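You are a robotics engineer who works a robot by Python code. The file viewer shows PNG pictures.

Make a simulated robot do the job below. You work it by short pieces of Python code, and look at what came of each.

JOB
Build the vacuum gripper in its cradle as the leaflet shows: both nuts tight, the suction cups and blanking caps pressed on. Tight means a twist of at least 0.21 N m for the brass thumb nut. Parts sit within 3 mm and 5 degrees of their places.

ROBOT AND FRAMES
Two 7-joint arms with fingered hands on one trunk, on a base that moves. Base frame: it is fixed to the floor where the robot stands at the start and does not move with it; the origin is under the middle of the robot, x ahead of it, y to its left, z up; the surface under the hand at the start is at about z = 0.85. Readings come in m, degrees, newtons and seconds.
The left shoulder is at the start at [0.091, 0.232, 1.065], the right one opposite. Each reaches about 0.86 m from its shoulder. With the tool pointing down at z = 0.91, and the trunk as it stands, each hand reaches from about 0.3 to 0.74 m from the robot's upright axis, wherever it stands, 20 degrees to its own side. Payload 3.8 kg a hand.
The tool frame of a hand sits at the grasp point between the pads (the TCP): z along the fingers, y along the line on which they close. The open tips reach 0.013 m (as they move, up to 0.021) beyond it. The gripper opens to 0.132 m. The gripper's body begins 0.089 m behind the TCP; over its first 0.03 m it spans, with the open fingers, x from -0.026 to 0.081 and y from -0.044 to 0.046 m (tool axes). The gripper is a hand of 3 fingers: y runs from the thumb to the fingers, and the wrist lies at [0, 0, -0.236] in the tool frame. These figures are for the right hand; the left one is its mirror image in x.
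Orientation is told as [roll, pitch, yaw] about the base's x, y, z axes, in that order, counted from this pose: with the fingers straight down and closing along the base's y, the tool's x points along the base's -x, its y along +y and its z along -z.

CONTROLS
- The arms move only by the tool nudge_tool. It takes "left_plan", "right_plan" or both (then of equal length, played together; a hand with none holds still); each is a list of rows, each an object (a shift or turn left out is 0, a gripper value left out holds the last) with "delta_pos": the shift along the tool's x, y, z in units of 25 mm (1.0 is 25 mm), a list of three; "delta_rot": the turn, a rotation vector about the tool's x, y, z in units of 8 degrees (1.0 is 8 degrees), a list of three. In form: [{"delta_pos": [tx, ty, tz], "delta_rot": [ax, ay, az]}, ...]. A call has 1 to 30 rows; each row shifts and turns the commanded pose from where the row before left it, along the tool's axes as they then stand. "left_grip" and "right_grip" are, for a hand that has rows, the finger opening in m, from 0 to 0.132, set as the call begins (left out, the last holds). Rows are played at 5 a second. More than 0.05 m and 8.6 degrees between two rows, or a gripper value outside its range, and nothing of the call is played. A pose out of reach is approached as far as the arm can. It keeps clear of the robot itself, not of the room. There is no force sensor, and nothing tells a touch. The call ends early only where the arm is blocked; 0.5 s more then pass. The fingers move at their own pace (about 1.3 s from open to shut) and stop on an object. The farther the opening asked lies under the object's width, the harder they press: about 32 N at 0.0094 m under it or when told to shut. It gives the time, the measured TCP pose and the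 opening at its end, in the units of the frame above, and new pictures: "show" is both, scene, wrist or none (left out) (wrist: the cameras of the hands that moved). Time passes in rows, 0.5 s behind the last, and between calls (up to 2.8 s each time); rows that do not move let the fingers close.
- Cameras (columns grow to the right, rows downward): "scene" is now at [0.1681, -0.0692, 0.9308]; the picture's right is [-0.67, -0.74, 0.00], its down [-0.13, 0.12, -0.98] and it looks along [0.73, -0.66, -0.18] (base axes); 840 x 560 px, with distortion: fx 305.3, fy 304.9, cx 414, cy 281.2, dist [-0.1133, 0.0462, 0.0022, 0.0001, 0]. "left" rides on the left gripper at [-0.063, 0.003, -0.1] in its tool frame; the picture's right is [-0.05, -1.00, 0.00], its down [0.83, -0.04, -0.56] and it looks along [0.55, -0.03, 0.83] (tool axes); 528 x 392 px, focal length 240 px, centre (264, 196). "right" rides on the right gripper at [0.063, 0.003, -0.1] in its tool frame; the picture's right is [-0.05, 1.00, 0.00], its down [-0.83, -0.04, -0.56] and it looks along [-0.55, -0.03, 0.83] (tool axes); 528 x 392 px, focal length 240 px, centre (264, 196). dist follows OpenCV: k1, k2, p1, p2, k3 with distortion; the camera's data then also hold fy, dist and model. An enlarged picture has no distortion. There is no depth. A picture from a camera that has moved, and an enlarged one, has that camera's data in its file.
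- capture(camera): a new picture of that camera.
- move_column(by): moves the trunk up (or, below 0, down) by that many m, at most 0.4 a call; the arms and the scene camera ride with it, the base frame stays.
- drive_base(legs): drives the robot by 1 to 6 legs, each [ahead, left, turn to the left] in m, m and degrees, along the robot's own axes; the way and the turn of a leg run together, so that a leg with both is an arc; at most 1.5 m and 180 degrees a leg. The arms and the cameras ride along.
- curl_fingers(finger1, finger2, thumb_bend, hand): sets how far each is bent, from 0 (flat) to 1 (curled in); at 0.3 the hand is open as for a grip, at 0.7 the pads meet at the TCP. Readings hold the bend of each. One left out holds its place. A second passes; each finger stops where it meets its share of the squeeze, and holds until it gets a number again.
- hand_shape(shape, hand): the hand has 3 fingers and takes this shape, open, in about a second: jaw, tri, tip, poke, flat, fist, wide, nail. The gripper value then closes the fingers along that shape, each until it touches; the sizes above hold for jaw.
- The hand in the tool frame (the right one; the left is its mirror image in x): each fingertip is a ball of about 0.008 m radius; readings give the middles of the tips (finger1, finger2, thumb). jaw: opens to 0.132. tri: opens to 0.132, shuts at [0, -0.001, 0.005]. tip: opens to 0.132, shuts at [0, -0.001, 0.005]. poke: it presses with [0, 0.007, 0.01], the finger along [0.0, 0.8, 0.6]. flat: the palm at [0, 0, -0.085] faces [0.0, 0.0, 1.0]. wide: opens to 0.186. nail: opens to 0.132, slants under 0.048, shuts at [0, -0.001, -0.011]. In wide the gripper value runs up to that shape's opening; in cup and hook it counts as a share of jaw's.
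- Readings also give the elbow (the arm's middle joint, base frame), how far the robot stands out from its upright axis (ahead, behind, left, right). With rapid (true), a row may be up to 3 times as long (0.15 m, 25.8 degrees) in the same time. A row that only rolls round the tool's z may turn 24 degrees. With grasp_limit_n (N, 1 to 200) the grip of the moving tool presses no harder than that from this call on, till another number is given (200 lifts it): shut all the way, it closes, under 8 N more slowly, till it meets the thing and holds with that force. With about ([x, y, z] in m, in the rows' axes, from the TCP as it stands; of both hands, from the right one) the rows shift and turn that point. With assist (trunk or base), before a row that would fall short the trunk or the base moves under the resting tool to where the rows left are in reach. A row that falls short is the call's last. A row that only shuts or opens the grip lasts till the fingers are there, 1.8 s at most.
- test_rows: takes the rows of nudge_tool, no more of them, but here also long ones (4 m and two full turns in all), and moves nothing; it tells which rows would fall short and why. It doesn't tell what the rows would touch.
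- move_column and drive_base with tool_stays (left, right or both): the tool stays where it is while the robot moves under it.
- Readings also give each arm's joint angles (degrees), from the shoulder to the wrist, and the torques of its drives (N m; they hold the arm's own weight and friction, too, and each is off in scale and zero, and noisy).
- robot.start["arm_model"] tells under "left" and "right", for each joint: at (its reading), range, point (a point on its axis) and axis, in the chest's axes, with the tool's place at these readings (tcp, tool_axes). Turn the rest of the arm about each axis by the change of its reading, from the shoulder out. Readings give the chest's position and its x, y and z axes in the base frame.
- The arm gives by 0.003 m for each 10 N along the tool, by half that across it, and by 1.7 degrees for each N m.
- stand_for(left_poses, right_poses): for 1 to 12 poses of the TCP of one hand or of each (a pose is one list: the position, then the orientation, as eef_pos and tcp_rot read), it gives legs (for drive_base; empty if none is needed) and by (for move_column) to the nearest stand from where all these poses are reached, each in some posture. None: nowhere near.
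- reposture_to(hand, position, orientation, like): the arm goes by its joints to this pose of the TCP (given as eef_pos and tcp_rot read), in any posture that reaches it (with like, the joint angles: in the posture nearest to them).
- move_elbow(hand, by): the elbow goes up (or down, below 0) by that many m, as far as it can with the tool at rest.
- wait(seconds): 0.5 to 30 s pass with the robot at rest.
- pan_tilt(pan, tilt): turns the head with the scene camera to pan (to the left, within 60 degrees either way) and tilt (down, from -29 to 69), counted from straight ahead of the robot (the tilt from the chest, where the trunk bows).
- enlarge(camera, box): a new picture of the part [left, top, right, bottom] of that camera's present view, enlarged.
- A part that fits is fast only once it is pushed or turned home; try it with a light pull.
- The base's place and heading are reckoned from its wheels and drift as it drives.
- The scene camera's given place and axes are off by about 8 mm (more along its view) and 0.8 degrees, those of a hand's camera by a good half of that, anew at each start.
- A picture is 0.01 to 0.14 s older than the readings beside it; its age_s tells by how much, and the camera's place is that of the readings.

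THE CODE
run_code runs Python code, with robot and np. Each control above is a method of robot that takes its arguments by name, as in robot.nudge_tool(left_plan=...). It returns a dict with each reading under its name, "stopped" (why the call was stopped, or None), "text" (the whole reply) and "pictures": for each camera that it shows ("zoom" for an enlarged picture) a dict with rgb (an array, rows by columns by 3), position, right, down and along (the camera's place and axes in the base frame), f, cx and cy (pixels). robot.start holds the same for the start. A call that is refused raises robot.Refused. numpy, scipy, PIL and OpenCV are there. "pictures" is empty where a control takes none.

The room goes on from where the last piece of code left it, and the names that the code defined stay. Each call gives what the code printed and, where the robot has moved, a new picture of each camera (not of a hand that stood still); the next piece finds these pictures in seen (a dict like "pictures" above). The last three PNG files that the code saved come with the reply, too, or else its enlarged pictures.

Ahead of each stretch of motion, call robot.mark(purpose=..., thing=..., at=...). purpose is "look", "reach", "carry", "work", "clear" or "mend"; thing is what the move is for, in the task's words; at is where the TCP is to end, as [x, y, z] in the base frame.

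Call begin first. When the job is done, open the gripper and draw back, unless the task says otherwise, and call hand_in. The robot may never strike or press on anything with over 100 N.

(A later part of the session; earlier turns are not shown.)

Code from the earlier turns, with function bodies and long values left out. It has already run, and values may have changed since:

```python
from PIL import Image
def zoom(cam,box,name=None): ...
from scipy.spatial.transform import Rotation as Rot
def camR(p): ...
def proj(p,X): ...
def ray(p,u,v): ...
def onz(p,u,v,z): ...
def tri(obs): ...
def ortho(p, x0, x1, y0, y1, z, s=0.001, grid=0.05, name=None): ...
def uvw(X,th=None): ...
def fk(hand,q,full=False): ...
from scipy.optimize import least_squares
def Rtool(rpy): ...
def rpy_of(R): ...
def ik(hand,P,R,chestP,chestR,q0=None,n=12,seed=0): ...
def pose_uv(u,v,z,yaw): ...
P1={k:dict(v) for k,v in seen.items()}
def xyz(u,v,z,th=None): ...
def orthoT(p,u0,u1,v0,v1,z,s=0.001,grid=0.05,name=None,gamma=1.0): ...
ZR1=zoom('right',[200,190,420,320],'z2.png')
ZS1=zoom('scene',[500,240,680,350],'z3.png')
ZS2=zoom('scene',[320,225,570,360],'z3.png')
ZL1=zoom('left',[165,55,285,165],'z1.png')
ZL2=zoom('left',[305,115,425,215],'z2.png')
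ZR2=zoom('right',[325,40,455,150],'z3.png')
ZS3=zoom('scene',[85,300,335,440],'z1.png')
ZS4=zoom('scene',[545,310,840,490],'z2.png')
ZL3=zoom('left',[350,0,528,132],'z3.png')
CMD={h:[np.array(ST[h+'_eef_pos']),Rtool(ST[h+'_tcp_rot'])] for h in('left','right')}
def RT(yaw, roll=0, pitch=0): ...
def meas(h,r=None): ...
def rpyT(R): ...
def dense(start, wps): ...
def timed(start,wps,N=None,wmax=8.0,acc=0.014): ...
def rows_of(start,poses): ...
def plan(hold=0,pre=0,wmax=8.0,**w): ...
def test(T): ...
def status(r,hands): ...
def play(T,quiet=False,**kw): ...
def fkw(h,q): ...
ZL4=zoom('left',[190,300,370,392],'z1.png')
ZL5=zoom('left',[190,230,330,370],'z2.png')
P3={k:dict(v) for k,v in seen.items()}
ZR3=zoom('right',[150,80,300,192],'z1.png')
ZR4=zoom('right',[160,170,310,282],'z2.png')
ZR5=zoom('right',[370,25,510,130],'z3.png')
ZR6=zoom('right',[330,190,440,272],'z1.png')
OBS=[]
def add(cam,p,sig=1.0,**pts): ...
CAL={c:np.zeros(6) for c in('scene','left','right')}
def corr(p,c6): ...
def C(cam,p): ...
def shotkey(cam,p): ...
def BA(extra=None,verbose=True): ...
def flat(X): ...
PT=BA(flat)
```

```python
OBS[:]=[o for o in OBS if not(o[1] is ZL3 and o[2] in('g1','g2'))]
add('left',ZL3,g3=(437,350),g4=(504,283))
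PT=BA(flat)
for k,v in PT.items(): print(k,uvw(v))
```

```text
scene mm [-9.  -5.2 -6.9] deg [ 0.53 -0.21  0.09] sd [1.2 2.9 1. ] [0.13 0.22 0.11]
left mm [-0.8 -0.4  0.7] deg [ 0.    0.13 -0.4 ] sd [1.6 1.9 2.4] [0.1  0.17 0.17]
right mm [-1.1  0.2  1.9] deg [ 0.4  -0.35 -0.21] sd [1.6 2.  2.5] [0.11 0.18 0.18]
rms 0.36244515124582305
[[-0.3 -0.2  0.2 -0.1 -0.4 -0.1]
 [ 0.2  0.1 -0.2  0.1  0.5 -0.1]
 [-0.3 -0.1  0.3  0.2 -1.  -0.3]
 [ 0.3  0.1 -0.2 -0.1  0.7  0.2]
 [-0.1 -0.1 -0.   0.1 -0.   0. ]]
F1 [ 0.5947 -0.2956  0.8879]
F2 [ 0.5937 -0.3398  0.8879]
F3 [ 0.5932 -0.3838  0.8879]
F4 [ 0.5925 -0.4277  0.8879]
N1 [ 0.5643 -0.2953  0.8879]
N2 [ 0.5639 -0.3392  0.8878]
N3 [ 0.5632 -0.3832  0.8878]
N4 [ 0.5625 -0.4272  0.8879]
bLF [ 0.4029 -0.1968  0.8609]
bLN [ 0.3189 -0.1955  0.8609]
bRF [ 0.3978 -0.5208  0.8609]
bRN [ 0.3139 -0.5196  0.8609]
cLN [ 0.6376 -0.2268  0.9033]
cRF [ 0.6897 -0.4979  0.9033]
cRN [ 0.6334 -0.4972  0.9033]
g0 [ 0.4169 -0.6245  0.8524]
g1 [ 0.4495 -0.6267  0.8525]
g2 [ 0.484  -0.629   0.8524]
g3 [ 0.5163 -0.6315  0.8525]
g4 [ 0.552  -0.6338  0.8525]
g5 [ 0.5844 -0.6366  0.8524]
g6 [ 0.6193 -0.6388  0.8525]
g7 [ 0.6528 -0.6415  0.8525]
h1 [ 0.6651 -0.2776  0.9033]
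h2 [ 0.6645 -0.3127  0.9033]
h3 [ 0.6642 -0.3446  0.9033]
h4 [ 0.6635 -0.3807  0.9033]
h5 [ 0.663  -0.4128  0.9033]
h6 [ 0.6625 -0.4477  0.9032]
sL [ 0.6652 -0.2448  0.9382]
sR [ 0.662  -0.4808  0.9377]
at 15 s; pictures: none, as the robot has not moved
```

```python
d=(PT['bLF']+PT['bLN']-PT['bRF']-PT['bRN']); TH=np.arctan2(d[1],d[0])-np.pi/2; print(np.degrees(TH))
CC=uvw((PT['bLF']+PT['bLN']+PT['bRF']+PT['bRN'])/4); print('cradle',CC)
BC=uvw(np.mean([PT['h%d'%i] for i in range(1,7)],0)); print('body',BC,[ (uvw(PT[k])-BC).round(4) for k in('h1','h2','h3','h4','h5','h6','sL','sR','cLN','cRN','cRF')])
PC=uvw(np.mean([PT[a+str(i)] for a in 'NF' for i in range(1,5)],0)); print('plate',PC,[(uvw(PT[a+str(i)])-PC).round(4) for a in 'NF' for i in range(1,5)])
def onu(p,px,py,u):
    d=uvw(ray(p,px,py)); o=uvw(p['position']); return o+d*(u-o[0])/d[0]
def onv(p,px,py,v):
    d=uvw(ray(p,px,py)); o=uvw(p['position']); return o+d*(v-o[1])/d[1]
# wall corner heights
for obs in ([(C('scene',ZS4),617,260),(C('right',ZR2),310,123),(C('right',ZR5),428,156)],[(C('scene',ZS3),283,247),(C('left',ZL1),157,296),(C('left',ZL5),184,113)]):
    X,e=tri(obs); print(uvw(X)-[CC[0],CC[1],0],e)
print('cradle top',onu(C('scene',ZS3),36,388,CC[0]-0.054),onu(C('scene',ZS3),41,436,CC[0]-0.054))
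print('body line',onu(C('scene',ZS2),420,261,BC[0]-0.028), 'plate top',onu(C('scene',ZS2),57,278,PC[0]-0.028),onu(C('scene',ZS2),57,315,PC[0]-0.028),onu(C('scene',ZS2),787,293,PC[0]-0.028),onu(C('scene',ZS2),787,332,PC[0]-0.028))
a=orthoT(C('left',ZL1),CC[0]-0.06,CC[0]+0.06,CC[1]+0.07,CC[1]+0.18,0.874,0.00025,0.01,gamma=0.7)
b=orthoT(C('right',ZR2),CC[0]-0.06,CC[0]+0.06,CC[1]-0.18,CC[1]-0.07,0.874,0.00025,0.01,gamma=0.7)
Image.fromarray(np.hstack([a,b])).save('z1.png')
```

```text
-19.78554716934318
cradle [ 0.3639 -0.3526  0.8609]
body [ 0.6693 -0.3524  0.9033] [array([0.    , 0.0851, 0.    ]), array([-0.0001,  0.0499,  0.    ]), array([0.0001, 0.0181, 0.    ]), array([-0.0001, -0.018 ,  0.    ]), array([-0.0001, -0.0501, -0.    ]), array([ 0.   , -0.085, -0.   ]), array([-0.0004,  0.1179,  0.035 ]), array([-0.    , -0.1181,  0.0345]), array([-0.0283,  0.1354,  0.    ]), array([-0.0283, -0.1349,  0.    ]), array([ 0.0279, -0.1348,  0.    ])]
plate [ 0.584  -0.3525  0.8879] [array([-0.0152,  0.066 , -0.    ]), array([-0.0149,  0.022 , -0.0001]), array([-0.015 , -0.022 , -0.0001]), array([-0.015, -0.066, -0.   ]), array([0.0152, 0.0661, 0.    ]), array([ 0.0148,  0.0219, -0.    ]), array([ 0.0151, -0.0221,  0.    ]), array([ 0.015 , -0.066 ,  0.0001])]
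[-0.0376 -0.1444  0.8764] [array([-1.6,  0.6]), array([-3.4,  0.8]), array([2.7, 2.9])]
[-0.0381  0.1438  0.8766] [array([-0.3,  0.1]), array([-0. ,  0.8]), array([ 0.6, -0.2])]
cradle top [ 0.3099 -0.1781  0.8575] [ 0.3099 -0.1776  0.849 ]
body line [ 0.6413 -0.3563  0.874 ] plate top [ 0.556  -0.2184  0.8775] [ 0.556  -0.2178  0.8629] [ 0.556  -0.4871  0.8774] [ 0.556  -0.4879  0.8634]
at 15 s; pictures: z1.png
```

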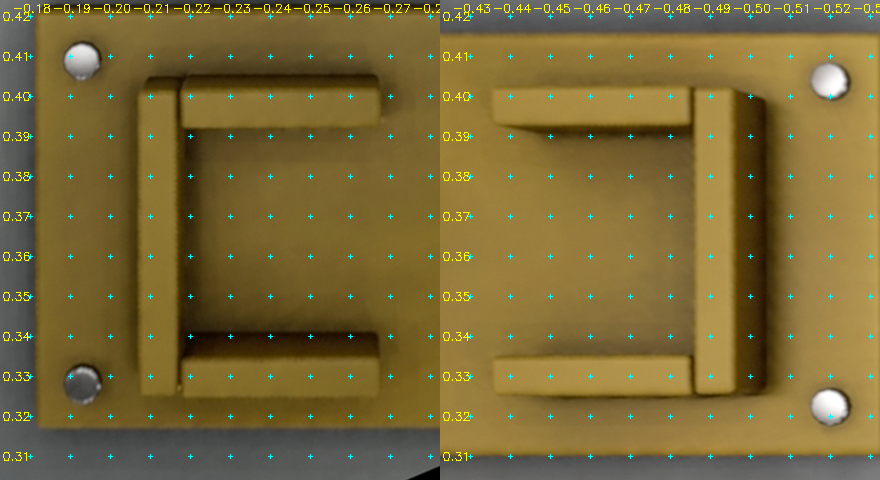

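```python
g=xyz(BC[0],BC[1],0.893)
T=plan(right=[(xyz(BC[0],BC[1],0.96),RT(90),0.04,0.03),(g,RT(90),0.018)])
rt=robot.test_rows(right_plan=rows_of(CMD['right'],T['right'])); print(rt['text'])
if 'every row' in rt['text']:
    robot.mark(purpose='reach',thing='vacuum gripper body',at=list(g))
    r=play(T,right_grip=0.078)
    print(r['chest position'])
```

```text
every row is in reach
right fingertips at the last pose, as now bent (base frame): [[0.437, -0.544, 0.888], [0.445, -0.522, 0.888], [0.581, -0.583, 0.889]]
right t 17.5 uvz [ 0.6713 -0.3526  0.8912] rpy [-0.2  0.  90.2] | meas-cmd mm [ 1.9 -0.2 -1.8] deg [ 0.2 -0.  -0.2] gap 0.0783
   q [127.7, 49.7, -91.5, 62.6, -72.9, 87.6, 58.3] tq [17.78, 3.49, 4.99, -1.86, 0.0, 0.16, 0.03] 
   tips [[0.0114, 0.0472, 0.0049], [-0.0118, 0.047, 0.0049], [-0.0001, -0.0481, 0.004]] bend [0.47, 0.47, 0.46]
!! None {"right joints allow a turn about the tool's z of": [120.0, -230.0]}
[-0.0858, -0.3969, 1.0478]
at 17 s; pictures: scene, right
```

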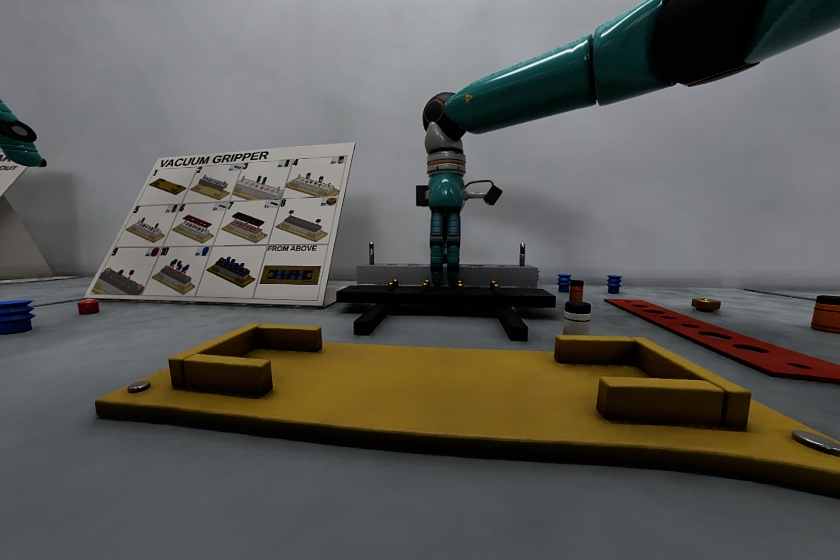

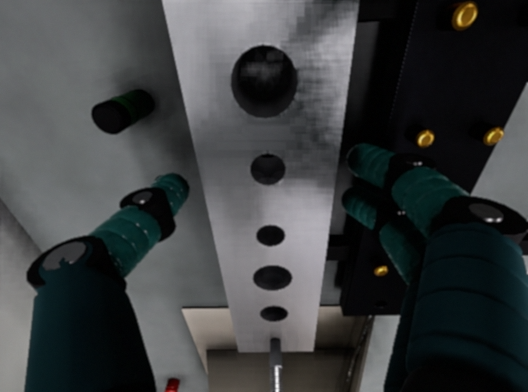

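```python
P4={k:dict(v) for k,v in seen.items()}
ZR8=zoom('right',[150,20,400,205],'z1.png')
ZR9=zoom('right',[180,215,420,392],'z2.png')
ZS6=zoom('scene',[350,225,545,325],'z3.png')
for z in(ZR8,ZR9):
    print({k:proj(C('right',z),PT[k]).round(1) for k in('h1','h2','h3','h4','h5','F1','F2','F3','cLN','sL')})
print({k:proj(C('scene',ZS6),PT[k]).round(1) for k in('N1','N2','N3','N4','sL','sR')})
P,R=meas('right'); print([proj(C('scene',ZS6),P+R@np.array(t)).round(1) for t in r['right_fingertips']],[proj(C('right',ZR8),P+R@np.array(t)).round(1) for t in r['right_fingertips']])
```

```text
{'h1': array([263.1, 616.8]), 'h2': array([260.3, 541.4]), 'h3': array([255.6, 452.2]), 'h4': array([250.5, 312.7]), 'h5': array([242.8, 131.6]), 'F1': array([490.3, 529.2]), 'F2': array([529.2, 414.4]), 'F3': array([582.8, 249.3]), 'cLN': array([345.8, 696.2]), 'sL': array([270.5, 800.5])}
{'h1': array([208. , 215.4]), 'h2': array([205.1, 136.9]), 'h3': array([200.2,  43.9]), 'h4': array([ 194.9, -101.3]), 'h5': array([ 186.9, -290. ]), 'F1': array([444.7, 124.1]), 'F2': array([485.3,   4.6]), 'F3': array([ 541.1, -167.5]), 'cLN': array([294.2, 298.1]), 'sL': array([215.7, 406.7])}
{'N1': array([174.1, 315.8]), 'N2': array([319.3, 318.2]), 'N3': array([468.8, 320.7]), 'N4': array([622.8, 322.9]), 'sL': array([ 92.2, 146.2]), 'sR': array([739.7, 146.6])}
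[array([434.6, 302.4]), array([365.6, 301.4]), array([407.4, 270.2])] [array([450.6, 296.1]), array([433.7, 380.9]), array([ 47.7, 358.2])]
at 17 s; pictures: z1.png, z2.png, z3.png
```

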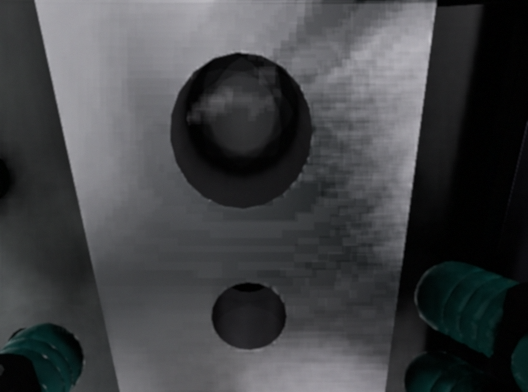

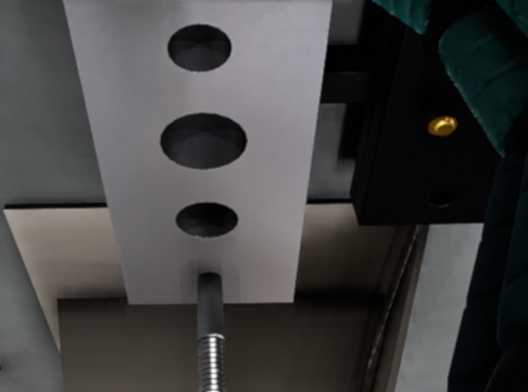

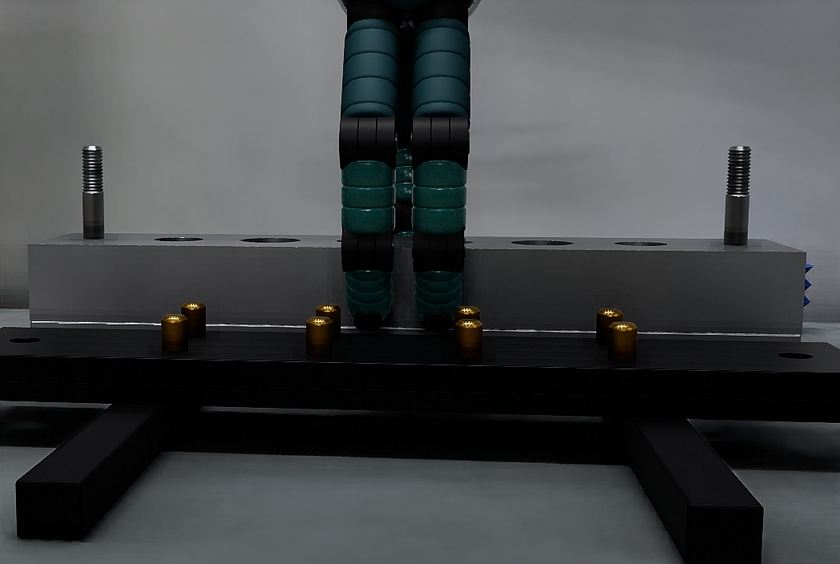

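```python
add('right',ZR8,1.5,h5=(241.5,133.5),h4=(249,316.5)); add('right',ZR9,h3=(199.5,48),h2=(203.5,141),h1=(207,219.5),F1=(443,126),cLN=(293.5,302),cLF=(129,304))
add('scene',ZS6,N1=(174.5,315),N2=(319.5,317.5),N3=(469.5,320.5),N4=(623.5,323),sL=(92,147),sR=(740,147),cLN=(28,245),cRN=(806,252),h1=(179,239),h2=(270,240),h5=(542,242.5),h6=(640,243.5))
FIX=[]
P,R=meas('right')
for t,uv in zip(r['right_fingertips'][:2],[(438,306),(369,305)]): FIX.append(('scene',ZS6,P+R@np.array(t),uv,2.5))
robot.mark(purpose='reach',thing='vacuum gripper body',at=list(g))
r=play({'right':[tuple(CMD['right'])]},right_grip=0.0)
robot.mark(purpose='carry',thing='vacuum gripper body',at=list(g+[0,0,0.03]))
r=play(plan(right=[(g+[0,0,0.03],RT(90),0.012)]))
```

```text
right t 19.3 uvz [ 0.6694 -0.3529  0.8916] rpy [-0.1  0.  90.2] | meas-cmd mm [ 0.1 -0.6 -1.4] deg [ 0.1 -0.  -0.2] gap 0.0496
   q [127.7, 49.7, -91.5, 62.6, -72.8, 87.6, 58.2] tq [18.12, 3.91, 5.25, -2.35, -0.19, 0.12, -0.01] 
   tips [[0.0122, 0.0341, 0.0049], [-0.0124, 0.0343, 0.0044], [-0.0002, -0.0312, 0.0034]] bend [0.54, 0.54, 0.56]
!! None {"right joints allow a turn about the tool's z of": [120.0, -230.0]}
right t 21.3 uvz [ 0.6696 -0.352   0.9228] rpy [-0.2  0.1 90.2] | meas-cmd mm [ 0.3  0.4 -0.2] deg [ 0.2  0.1 -0.2] gap 0.0496
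   q [130.2, 49.7, -90.6, 61.3, -72.1, 90.8, 57.9] tq [26.73, 6.25, 8.61, -3.48, 0.0, 0.24, 0.0] 
   tips [[0.0122, 0.0341, 0.0049], [-0.0124, 0.0343, 0.0044], [-0.0002, -0.0312, 0.0034]] bend [0.54, 0.54, 0.55]
!! None {"right joints allow a turn about the tool's z of": [120.0, -230.0]}
at 21 s; pictures: scene, right
```

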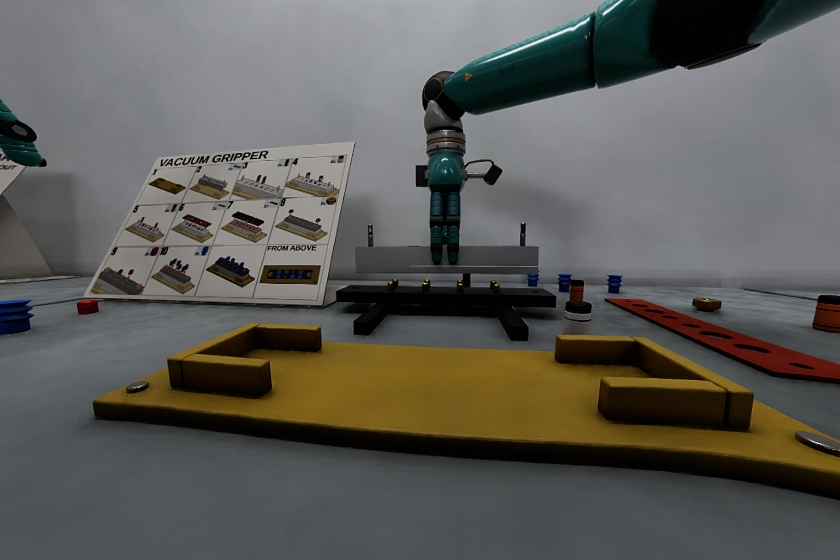

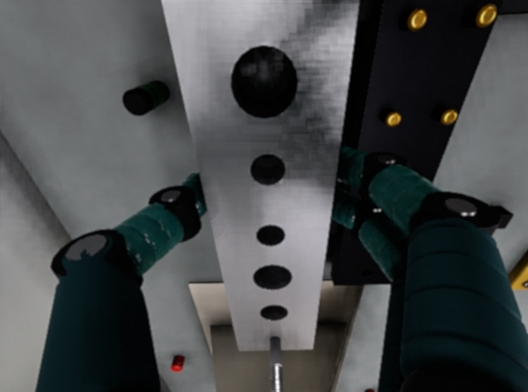

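```python
P5={k:dict(v) for k,v in seen.items()}; r5=r
ZR10=zoom('right',[180,215,420,392]); ZS7=zoom('scene',[340,210,555,320])
h=xyz(CC[0],CC[1],0.911)
T=plan(right=[(xyz(BC[0]-0.02,BC[1],0.948),RT(90),0.03,0.02),(xyz(CC[0],CC[1],0.948),RT(90),0.03,0.025),(h,RT(90),0.012)])
rt=robot.test_rows(right_plan=rows_of(CMD['right'],T['right'])); print(len(T['right']),rt['text'])
if 'every row' in rt['text']:
    robot.mark(purpose='carry',thing='vacuum gripper body',at=list(h))
    r=play(T); print(r['chest position'])
```

```text
15 every row is in reach
right fingertips at the last pose, as now bent (base frame): [[0.187, -0.454, 0.906], [0.195, -0.432, 0.906], [0.253, -0.465, 0.907]]
right t 24.7 uvz [ 0.3638 -0.3533  0.9104] rpy [ 0.   0.3 90.2] | meas-cmd mm [-0.1 -0.7 -0.6] deg [ 0.   0.3 -0.2] gap 0.0496
   q [139.9, 57.3, -87.5, 127.4, -68.0, 78.0, 115.8] tq [16.64, 3.89, 8.55, -3.81, 0.05, 0.1, 0.05] 
   tips [[0.0122, 0.0341, 0.0049], [-0.0124, 0.0343, 0.0044], [-0.0002, -0.0312, 0.0034]] bend [0.54, 0.54, 0.55]
!! None {"right joints allow a turn about the tool's z of": [60.0, -290.0]}
[-0.0858, -0.397, 1.049]
at 25 s; pictures: scene, right, 058_zoom.png, 059_zoom.png
```

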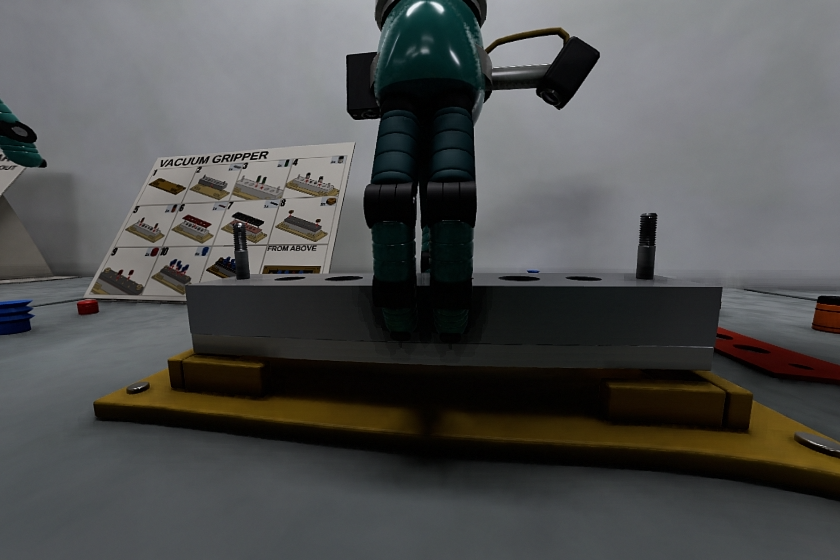

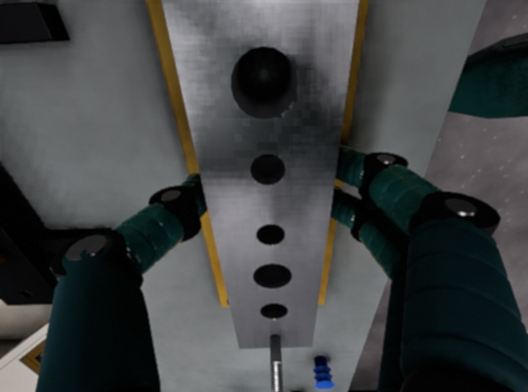

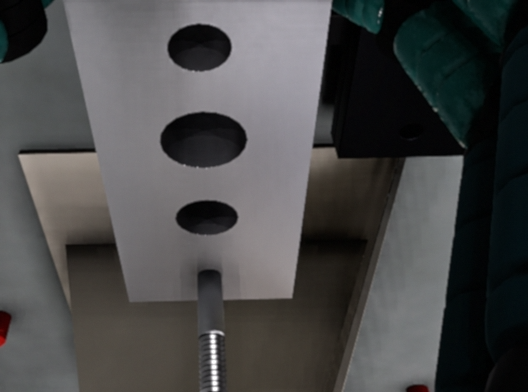

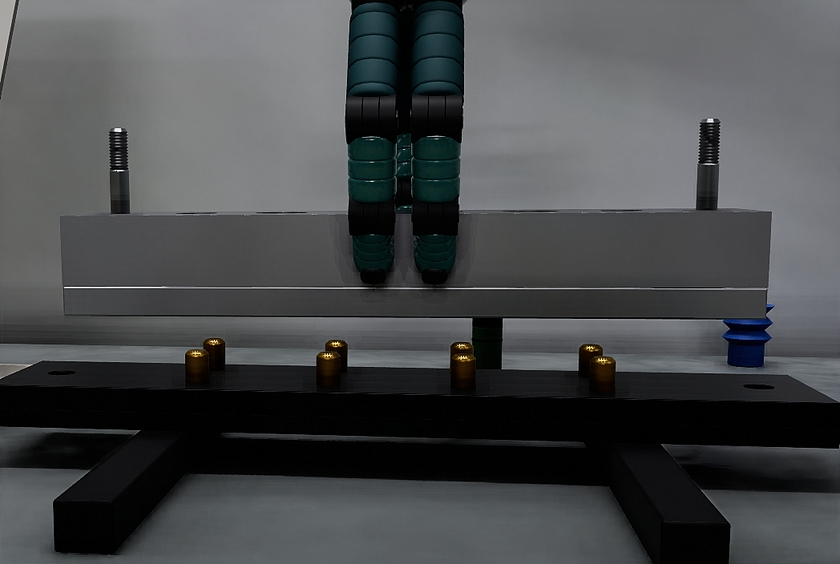

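```python
def gam(p,name,g=0.6): Image.fromarray(((p['rgb']/255.)**g*255).astype('uint8')).save(name)
def zoomg(cam,box,name,g=0.6):
    p=zoom(cam,box); gam(p,name,g); return p
ZS8=zoomg('scene',[85,210,385,440],'z1.png')
ZS9=zoomg('scene',[490,200,840,470],'z2.png')
ZR11=zoomg('right',[180,215,420,392],'z3.png',0.8)
```

```text
at 25 s; pictures: z1.png, z2.png, z3.png
```

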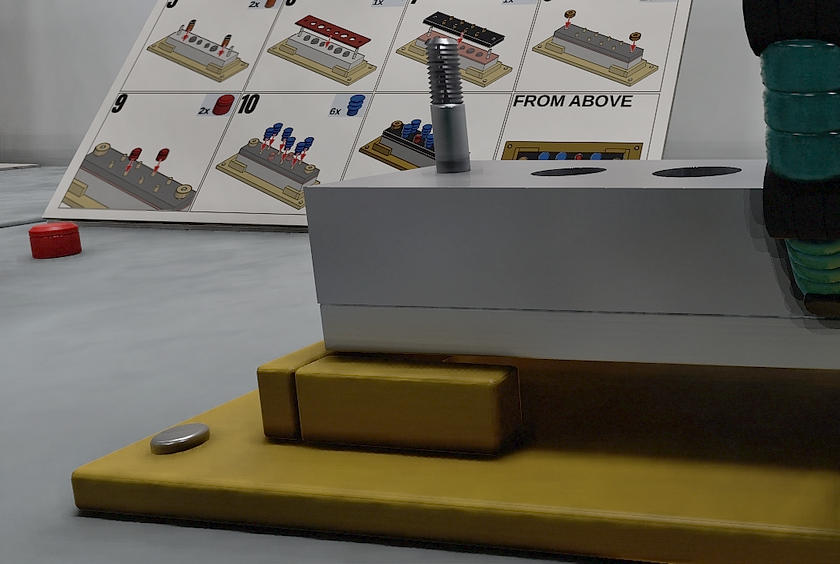

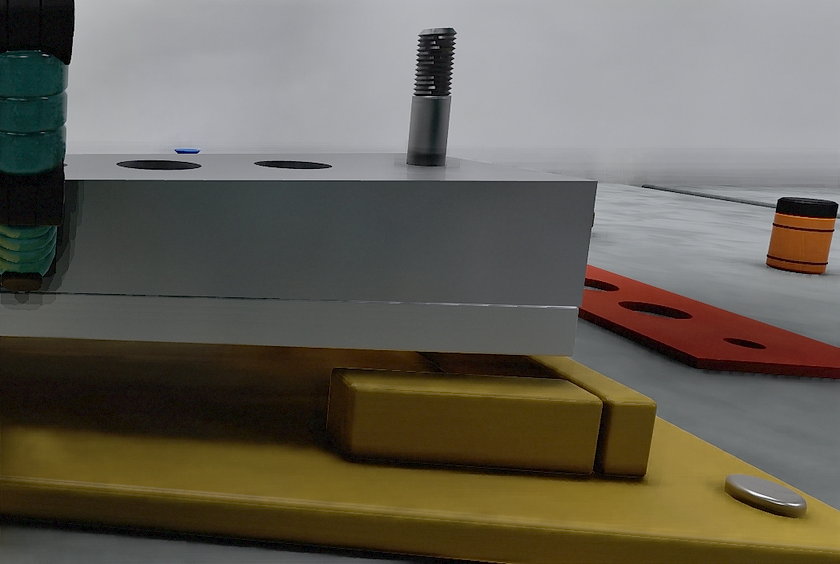

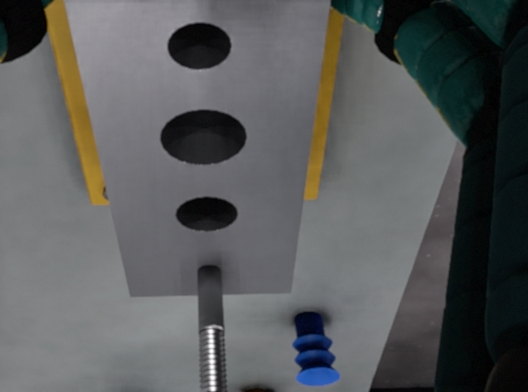

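```python
Rz=Rot.from_euler('z',TH).as_matrix()
BM={'h1':(0,.085,0),'h2':(0,.05,0),'h3':(0,.018,0),'h4':(0,-.018,0),'h5':(0,-.05,0),'h6':(0,-.085,0),'sL':(0,.118,.0347),'sR':(0,-.118,.0347),'cLN':(-.028,.135,0),'cRN':(-.028,-.135,0),'cLF':(.028,.135,0),'cRF':(.028,-.135,0)}
def fitpose(model,obs,x0,prior=None):
    # x: u,v,z,rot about u,v,z (deg)
    def f(x):
        R=Rot.from_rotvec(np.radians(x[3:])).as_matrix(); res=[]
        for p,pts in obs:
            X=np.array([Rz@(x[:3]+R@np.array(model[k])) for k in pts]); res.append((proj(p,X)-np.array(list(pts.values()))).ravel())
        if prior is not None: res.append((x-x0)/prior)
        return np.concatenate(res)
    x0=np.array(x0,float); o=least_squares(f,x0,x_scale=[.001]*3+[1]*3); return o.x,o.fun.round(1)
for z,k,uv in((ZS8,'bLN',(180,434)),(ZS9,'bRN',(766,490))): print(k,proj(C('scene',z),PT[k]),uv, (uvw(onz(C('scene',z),*uv,PT[k][2]))-uvw(PT[k]))*1000)
print(proj(C('scene',ZS9),PT['g0']),(744.5,343.5),proj(C('scene',ZS9),PT['g1']),(655,310))
oS=[(C('scene',ZS8),dict(cLN=(305,186),sL=(441,39),h1=(568,171.5),h2=(696.5,172))),(C('scene',ZS9),dict(cRN=(597,181.5),sR=(437.5,30),h5=(159,164.5),h6=(293,164.5)))]
oR=[(C('right',ZR11),dict(h3=(199,46),h2=(203.5,136.5),h1=(207,214),cLN=(292,293),cLF=(131,297))),(C('right',seen['right']),dict(h5=(264,83.5),h4=(268,169.5)))]
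x0=[CC[0],CC[1],0.922,0,0,0]
for o in(oS,oR,oS+oR):
    x,e=fitpose(BM,o,x0); print(((x[:3]-[CC[0],CC[1],0.898])*1000).round(1),x[3:].round(2),e)
```

```text
bLN [179.1732 435.4465] (180, 434) [0.6135 0.547  0.    ]
bRN [765.8239 490.6466] (766, 490) [ 0.2332 -0.2724  0.    ]
[744.4593 342.5174] (744.5, 343.5) [654.8959 309.5177] (655, 310)
[-1.8  0.4 21.8] [-0.8  -0.47 -0.01] [-1.6  0.5  0.6  0.5  1.4 -0.5  1.1 -0.9  0.6  0.   0.3  0.  -1.2  0.1 -1.3  0.1]
[-3.   1.4 22.3] [-0.81 -0.26  0.04] [ 0.4 -0.6  0.2  0.9  0.2 -0.1 -0.1 -0.1 -0.4 -0.1 -0.3  0.3 -0.4 -0.3]
[-2.6  0.7 22.1] [-0.72 -0.25 -0.02] [-5.9 -1.4 -2.1 -1.2 -1.3 -1.5 -1.2 -1.8  2.4 -0.3  0.8 -0.5 -1.9 -0.2 -1.3 -0.  -1.9 -3.6 -1.9 -1.4 -1.8 -1.8 -1.7 -1.1 -2.4 -1.3 -1.6 -2.1 -1.5
 -2.1]
at 25 s; pictures: none, as the robot has not moved
```

```python
def rel(h,du=0,dv=0,dz=0,ru=0,rv=0,rz=0):
    P,R=CMD[h]; return P+Rz@np.array([du,dv,dz])*1e-3, Rz@Rot.from_rotvec(np.radians([ru,rv,rz])).as_matrix()@Rz.T@R
a=rel('right',2.0,-0.1,-1,0.8,0.3); b=rel('right',2.0,-0.1,-11.5,0.8,0.3)
robot.mark(purpose='carry',thing='vacuum gripper body',at=list(b[0]))
r=play(plan(right=[a+(0.003,0.001),b+(0.004,)]))
ZS8=zoomg('scene',[85,210,385,440],'z1.png')
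ZS9=zoomg('scene',[490,200,840,470],'z2.png')
```

```text
right t 25.8 uvz [ 0.3653 -0.3521  0.8999] rpy [ 0.2 -0.8 90.2] | meas-cmd mm [-0.6  0.5  0.4] deg [ 0.1  0.  -0.2] gap 0.0496
   q [138.4, 57.8, -88.0, 128.2, -70.2, 76.5, 115.9] tq [16.35, 4.35, 8.65, -3.57, -0.17, -0.29, 0.05] 
   tips [[0.0122, 0.0341, 0.0049], [-0.0124, 0.0343, 0.0044], [-0.0002, -0.0312, 0.0034]] bend [0.54, 0.54, 0.55]
!! None {"right joints allow a turn about the tool's z of": [60.0, -290.0]}
at 26 s; pictures: scene, right, z1.png, z2.png
```

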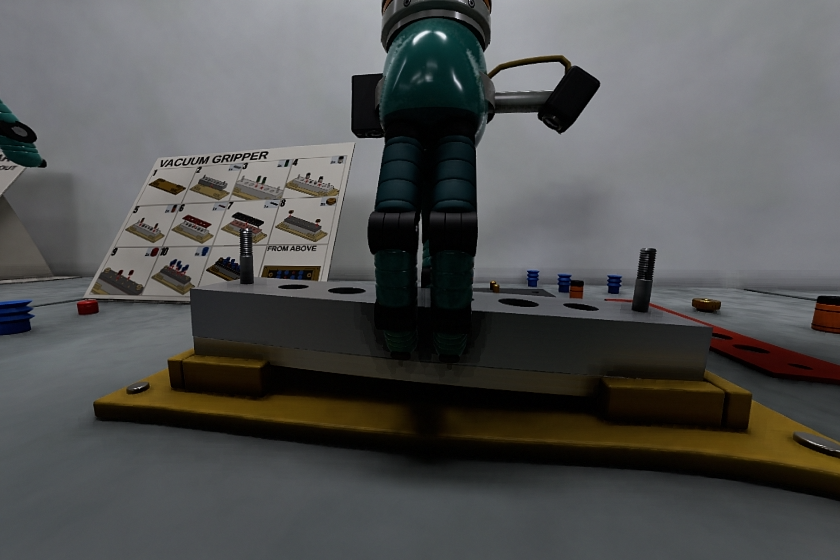

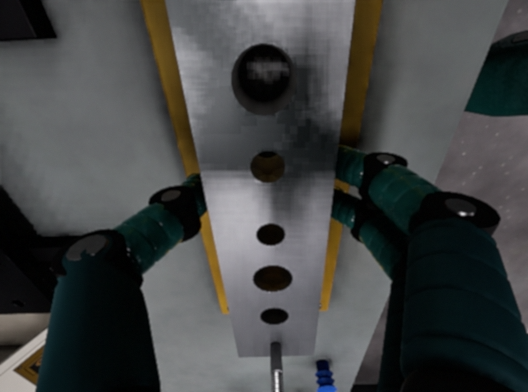

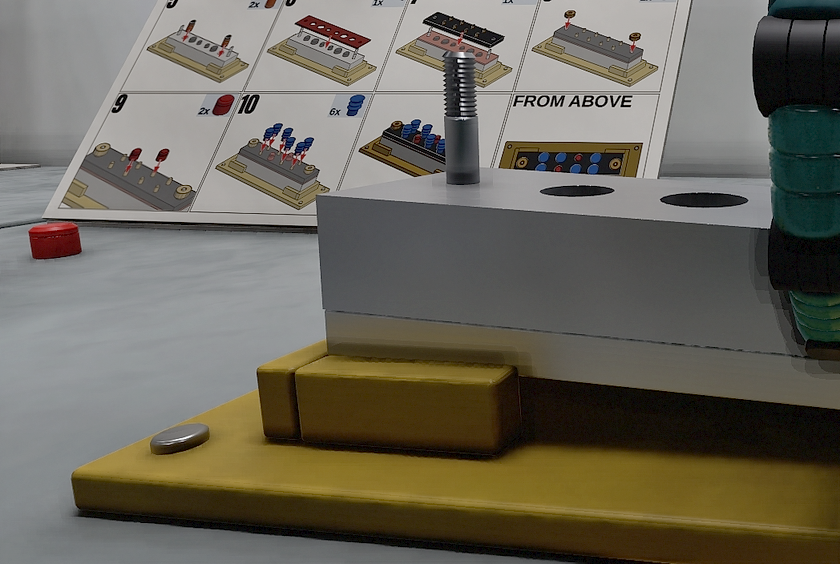

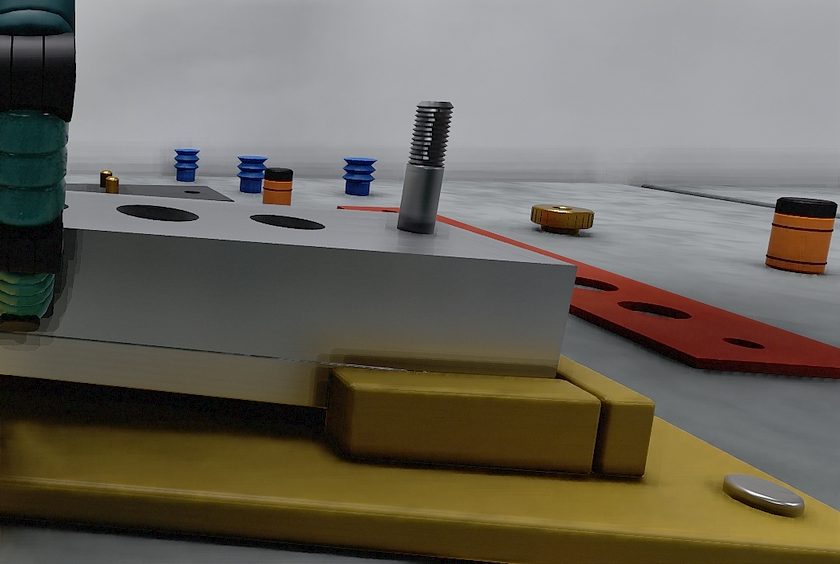

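```python
ZR11=zoomg('right',[180,215,420,392],'z3.png',0.8)
ZS10=zoomg('scene',[160,320,280,400],'z1.png')
ZL6=zoomg('left',[215,235,305,302],'z2.png',0.7)
oS=[(C('scene',ZS8),dict(cLN=(316,195.5),sL=(459.5,53),h1=(577,191),h2=(704,199.5),cLF=(486,167))),(C('scene',ZS9),dict(cRN=(576,265),sR=(435.5,103),h5=(157.5,213),h6=(287.5,222)))]
del oS[0][1]['cLF']
x,e=fitpose(BM,oS,x0); print(((x[:3]-[CC[0],CC[1],0.898])*1000).round(1),x[3:].round(2),e)
R=Rot.from_rotvec(np.radians(x[3:])).as_matrix()
for c in((-.027,.134,-.04),(.027,.134,-.04),(-.027,-.134,-.04),(.027,-.134,-.04)): print(((x[:3]+R@c-[CC[0],CC[1],0.858])*1000).round(1))
for z,k,uv in((ZS8,'bLN',(180,434)),(ZS9,'bRN',(764.5,489.5))): print(k,proj(C('scene',z),PT[k]),uv, (uvw(onz(C('scene',z),*uv,PT[k][2]))-uvw(PT[k]))*1000)
```

```text
[ 0.4 -0.8 10.9] [ 2.86 -0.24  0.32] [-0.6 -0.4 -0.5  0.3  1.1 -0.   1.2  0.4  1.   0.7 -0.6 -0.3 -0.6 -0.4 -1.2 -0.4]
[-27.2 134.9  17.5]
[ 26.8 135.2  17.7]
[ -25.7 -132.7    4.1]
[  28.3 -132.5    4.4]
bLN [179.2396 435.2416] (180, 434) [0.5288 0.4585 0.    ]
bRN [763.9604 490.0351] (764.5, 489.5) [ 0.2036 -0.3039  0.    ]
at 26 s; pictures: z3.png, z1.png, z2.png
```

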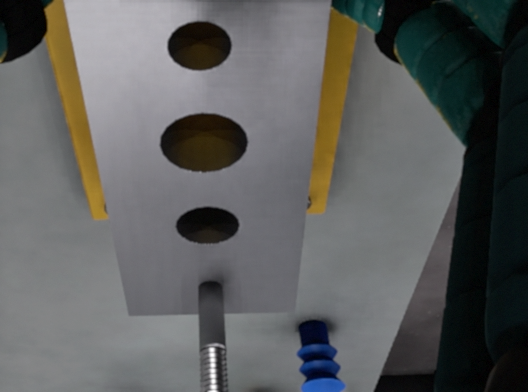

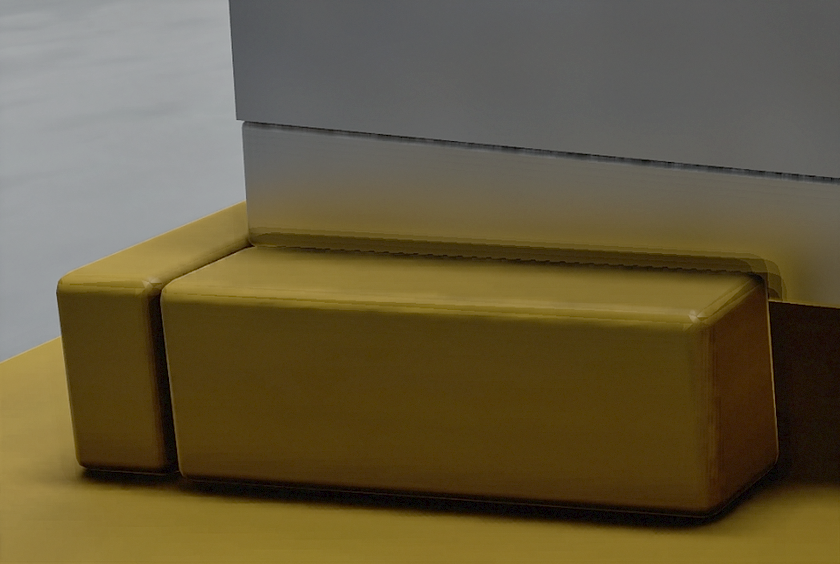

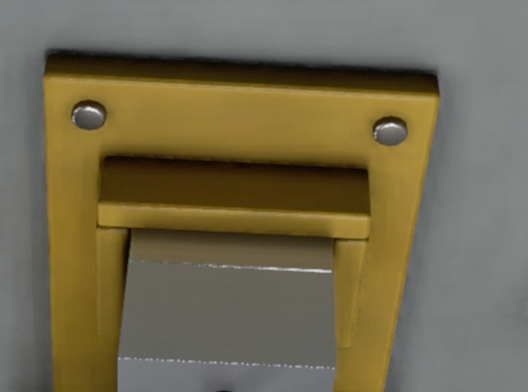

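```python
b=rel('right',-0.2,-1.3,0.5,-1.3,0,-0.1)
robot.mark(purpose='carry',thing='vacuum gripper body',at=list(b[0]))
r=play(plan(right=[b+(0.0007,)]))
ZS8=zoomg('scene',[85,210,385,440],'z1.png')
ZS9=zoomg('scene',[490,200,840,470],'z2.png')
```

```text
right t 26.6 uvz [ 0.3635 -0.3532  0.8985] rpy [ 0.2  0.3 90.1] | meas-cmd mm [-2.2  0.8 -1.5] deg [ 0.1 -0.2 -0.2] gap 0.0496
   q [138.7, 57.3, -88.2, 127.9, -69.7, 77.2, 116.2] tq [16.66, 3.69, 8.25, -3.67, 0.17, 0.31, 0.13] 
   tips [[0.0122, 0.0341, 0.0049], [-0.0124, 0.0343, 0.0044], [-0.0002, -0.0312, 0.0034]] bend [0.54, 0.54, 0.55]
!! None {"right joints allow a turn about the tool's z of": [60.0, -290.0]}
at 27 s; pictures: scene, z1.png, z2.png
```

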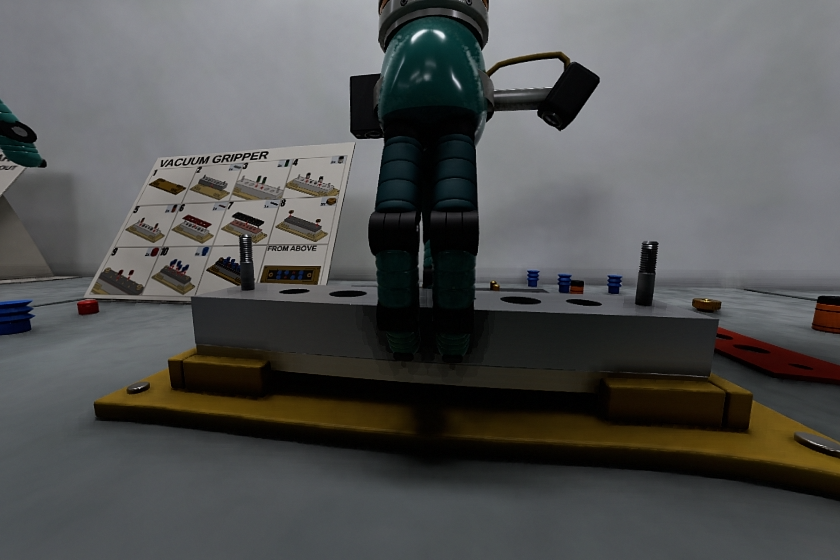

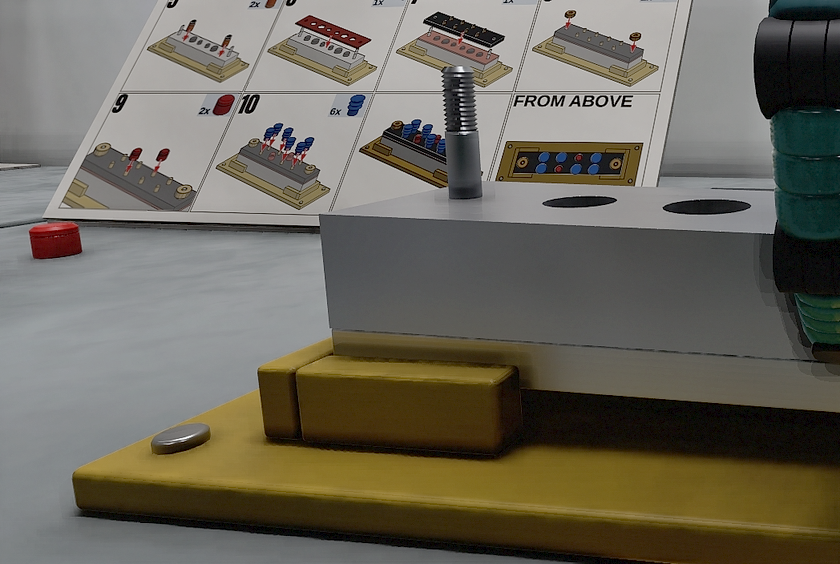

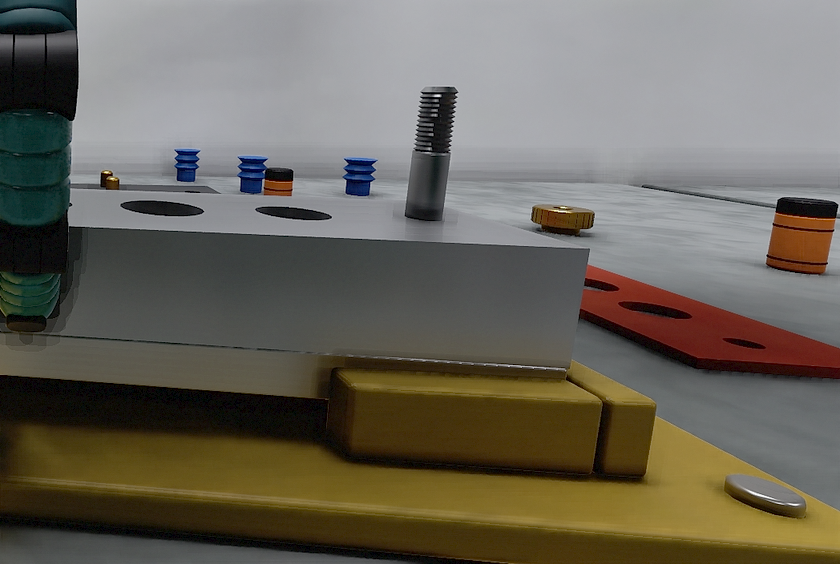

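```python
oS=[(C('scene',ZS8),dict(cLN=(319,214.5),sL=(458.5,68),h1=(579.5,202),h2=(707,206.5))),(C('scene',ZS9),dict(cRN=(588.5,249),sR=(439,88),h5=(162,208.5),h6=(293.5,213.5)))]
x,e=fitpose(BM,oS,x0); print(((x[:3]-[CC[0],CC[1],0.898])*1000).round(1),x[3:].round(2),e)
R=Rot.from_rotvec(np.radians(x[3:])).as_matrix()
for c in((-.028,.135,-.04),(.028,.135,-.04),(-.028,-.135,-.04),(.028,-.135,-.04)): print(((x[:3]+R@c-[CC[0],CC[1],0.858])*1000).round(1))
for z,k,uv in((ZS8,'bLN',(181,434.5)),(ZS9,'bRN',(766,490))): print(k,proj(C('scene',z),PT[k]),uv, (uvw(onz(C('scene',z),*uv,PT[k][2]))-uvw(PT[k]))*1000)
```

```text
[-0.2 -1.4 10.7] [ 1.01 -0.31  0.15] [-0.3 -0.2 -0.7  0.1  1.1 -0.1  0.8  0.4  0.8 -0.1 -0.   0.5 -0.7 -0.3 -1.2 -0.2]
[-28.4 134.2  13. ]
[ 27.6 134.3  13.3]
[ -27.7 -135.8    8.2]
[  28.3 -135.6    8.5]
bLN [179.7309 435.3276] (181, 434.5) [0.3741 0.1286 0.    ]
bRN [766.2305 490.6846] (766, 490) [ 0.2363 -0.2055  0.    ]
at 27 s; pictures: none, as the robot has not moved
```

```python
a=rel('right',0,1.0,-1,-0.8,0,0); b=rel('right',0,1.0,-12,-0.8,0,0)
robot.mark(purpose='carry',thing='vacuum gripper body',at=list(b[0]))
r=play(plan(right=[a+(0.001,0.0005),b+(0.003,)]))
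ZS8=zoomg('scene',[85,210,385,440],'z1.png')
ZS9=zoomg('scene',[490,200,840,470],'z2.png')
```

```text
right t 28.0 uvz [ 0.3639 -0.3532  0.8891] rpy [ 0.1  1.2 90.1] | meas-cmd mm [-1.8 -0.2  1.1] deg [ 0.2 -0.1 -0.2] gap 0.0492
   q [138.3, 56.1, -89.6, 127.7, -70.7, 76.7, 116.6] tq [15.66, 4.52, 7.95, -3.66, -0.13, 0.28, 0.0] 
   tips [[0.0122, 0.0341, 0.0049], [-0.0124, 0.0343, 0.0044], [0.0005, -0.033, 0.0044]] bend [0.54, 0.54, 0.56]
!! None {"right joints allow a turn about the tool's z of": [70.0, -290.0]}
at 28 s; pictures: scene, right, z1.png, z2.png
```

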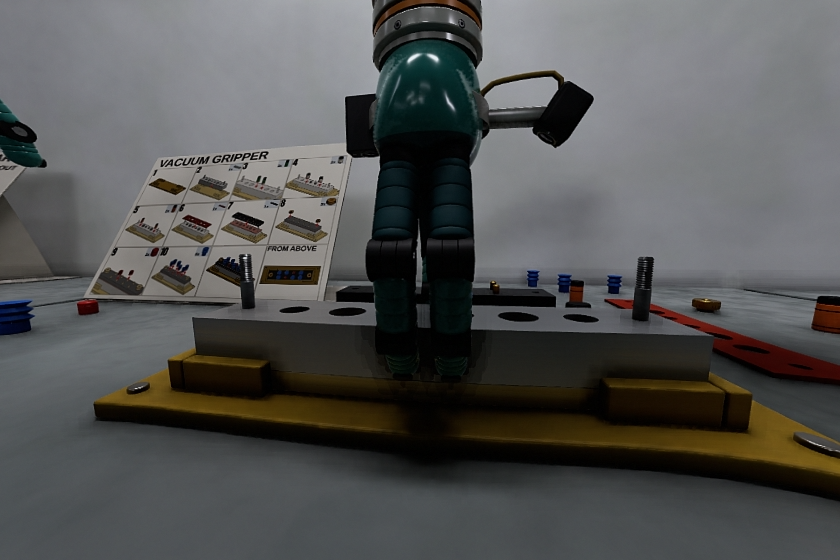

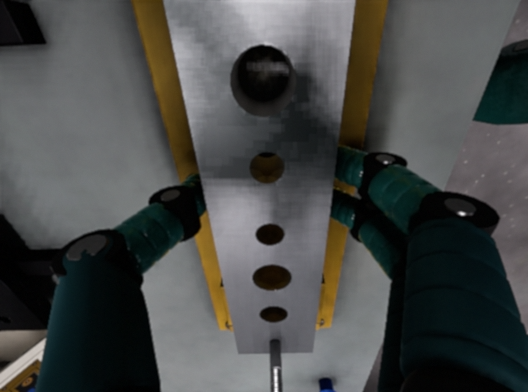

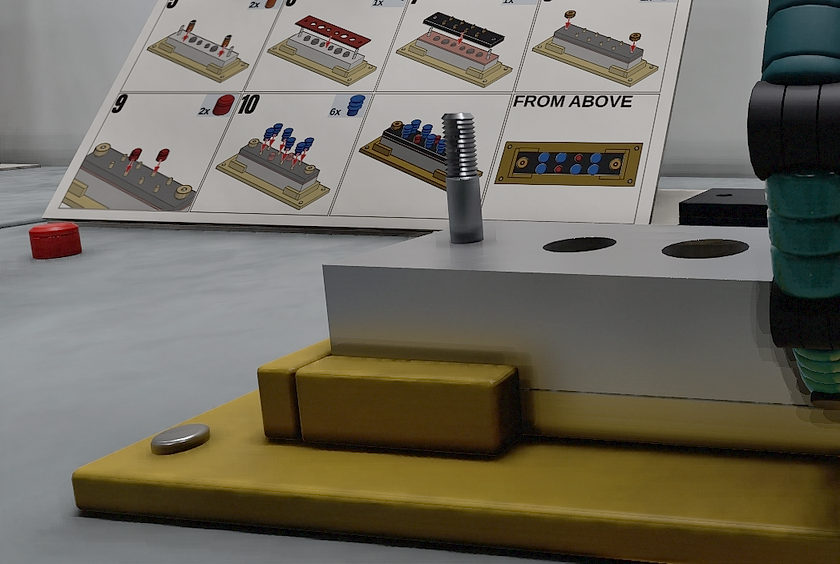

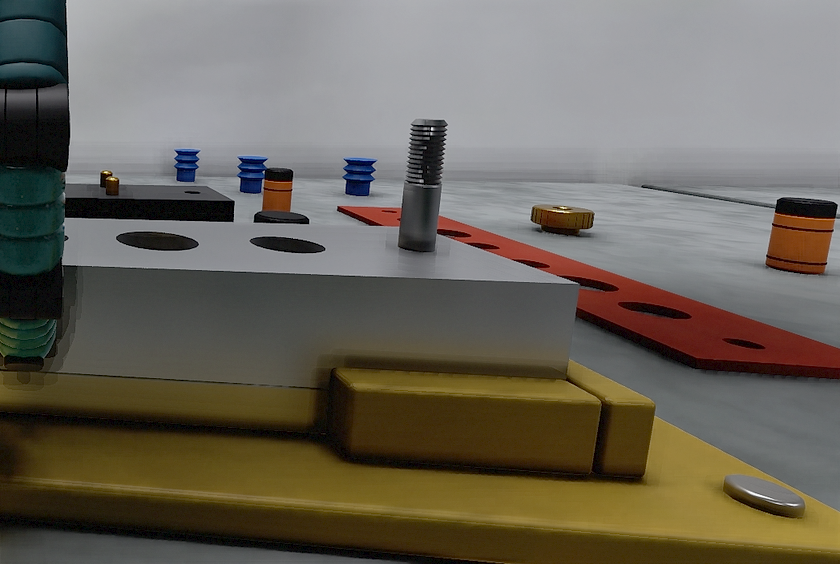

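```python
oS=[(C('scene',ZS8),dict(cLN=(323,264.5),sL=(458.5,114.5),h1=(579.5,244.5),h2=(705,248.5))),(C('scene',ZS9),dict(cRN=(578.5,283.5),sR=(429.5,121),h5=(157,241),h6=(287,245)))]
x,e=fitpose(BM,oS,x0); print(((x[:3]-[CC[0],CC[1],0.898])*1000).round(1),x[3:].round(2),e)
XB=x.copy()
# cartridges, top centres
def T3(*obs):
    X,e=tri([(C(c,p),u,v) for c,p,u,v in obs]); print(uvw(X),e); return uvw(X)
print('green near'); G1=T3(('right',ZR2,119.5,70.5),('left',ZL4,128,333))
print('white near'); W1=T3(('left',ZL3,171,354),('left',ZL4,312,283),('scene',ZS1,350,319),('left',ZL2,432,19),('right',P3['right'],355,90))
print('orange far'); O1=T3(('right',ZR1,231,132),('scene',ZS1,345,219),('right',P3['right'],204.5,30),('scene',ZS9,278.5,169.5))
print('green far'); G2=T3(('right',ZR3,15,305),('right',ZR1,340,240),('right',P4['right'],108,117),('right',P5['right'],137,101))
print('orange right'); O2=T3(('scene',ZS9,808,201),('right',P1['right'],198.5,160))
print('white right'); W2=T3(('right',P1['right'],240.5,63.5),('left',P1['left'],478,218.5))
for nm,(z,a,b) in dict(W=(ZS1,(286,380),(407,392)),O=(ZS9,(770,225),(834,229))).items():
    X=xyz(*(W1 if nm=='W' else O2)); p=C('scene',z); d=np.linalg.norm(X-p['position']); print(nm,'dia',d*np.arccos(ray(p,*a)@ray(p,*b)))
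p=C('right',ZR3); print('holes',[np.linalg.norm(onz(p,*a,0.9033)-onz(p,*b,0.9033)) for a,b in(((122.5,198),(174.5,198)),((137.5,289),(197.5,289)),((165,364),(201,364)))])
p=C('right',ZR8); print('holes',[np.linalg.norm(onz(p,*a,0.9033)-onz(p,*b,0.9033)) for a,b in(((171,131),(312,131)),((212,316),(286,316)))])
p=C('right',ZR2); print('green dia',np.linalg.norm(onz(p,104,66,G1[2])-onz(p,137,75,G1[2])),np.linalg.norm(onz(p,124,50,G1[2])-onz(p,114,91,G1[2])))
```

```text
[-0.1 -0.6  0.5] [ 0.1   0.08 -0.01] [-0.6  0.  -0.3 -0.1  1.   0.1  1.  -0.   0.9  0.5 -0.7 -0.2 -0.8 -0.2 -0.8 -0.2]
green near
[ 0.3313 -0.5808  0.8831] [array([-0.5,  1.1]), array([-0.5, -0. ])]
white near
[ 0.4722 -0.4796  0.8838] [array([0.9, 1. ]), array([1.1, 1.6]), array([-2.8,  7.3]), array([ 0.3, -0.7]), array([0.7, 0.2])]
orange far
[ 0.6389 -0.5435  0.8854] [array([-0.5,  1.2]), array([0.7, 1.2]), array([0.7, 0.8]), array([0.6, 0.1])]
green far
[ 0.7384 -0.3896  0.8858] [array([-1. ,  0.7]), array([ 0.1, -0.1]), array([ 1.2, -0.5]), array([-0.4, -0.3])]
orange right
[ 0.542  -0.7593  0.8848] [array([3.2, 0.8]), array([0.3, 0.5])]
white right
[ 0.3789 -0.7246  0.8804] [array([-0.2,  0.4]), array([-0.3,  0.2])]
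W dia 0.021983982752103084
O dia 0.01870148114200107
holes [np.float64(0.018225502039897347), np.float64(0.02238941551313236), np.float64(0.01419001769561049)]
holes [np.float64(0.022526114623234773), np.float64(0.01444520112558348)]
green dia 0.01372389719488421 0.013917338108187648
at 28 s; pictures: none, as the robot has not moved
```

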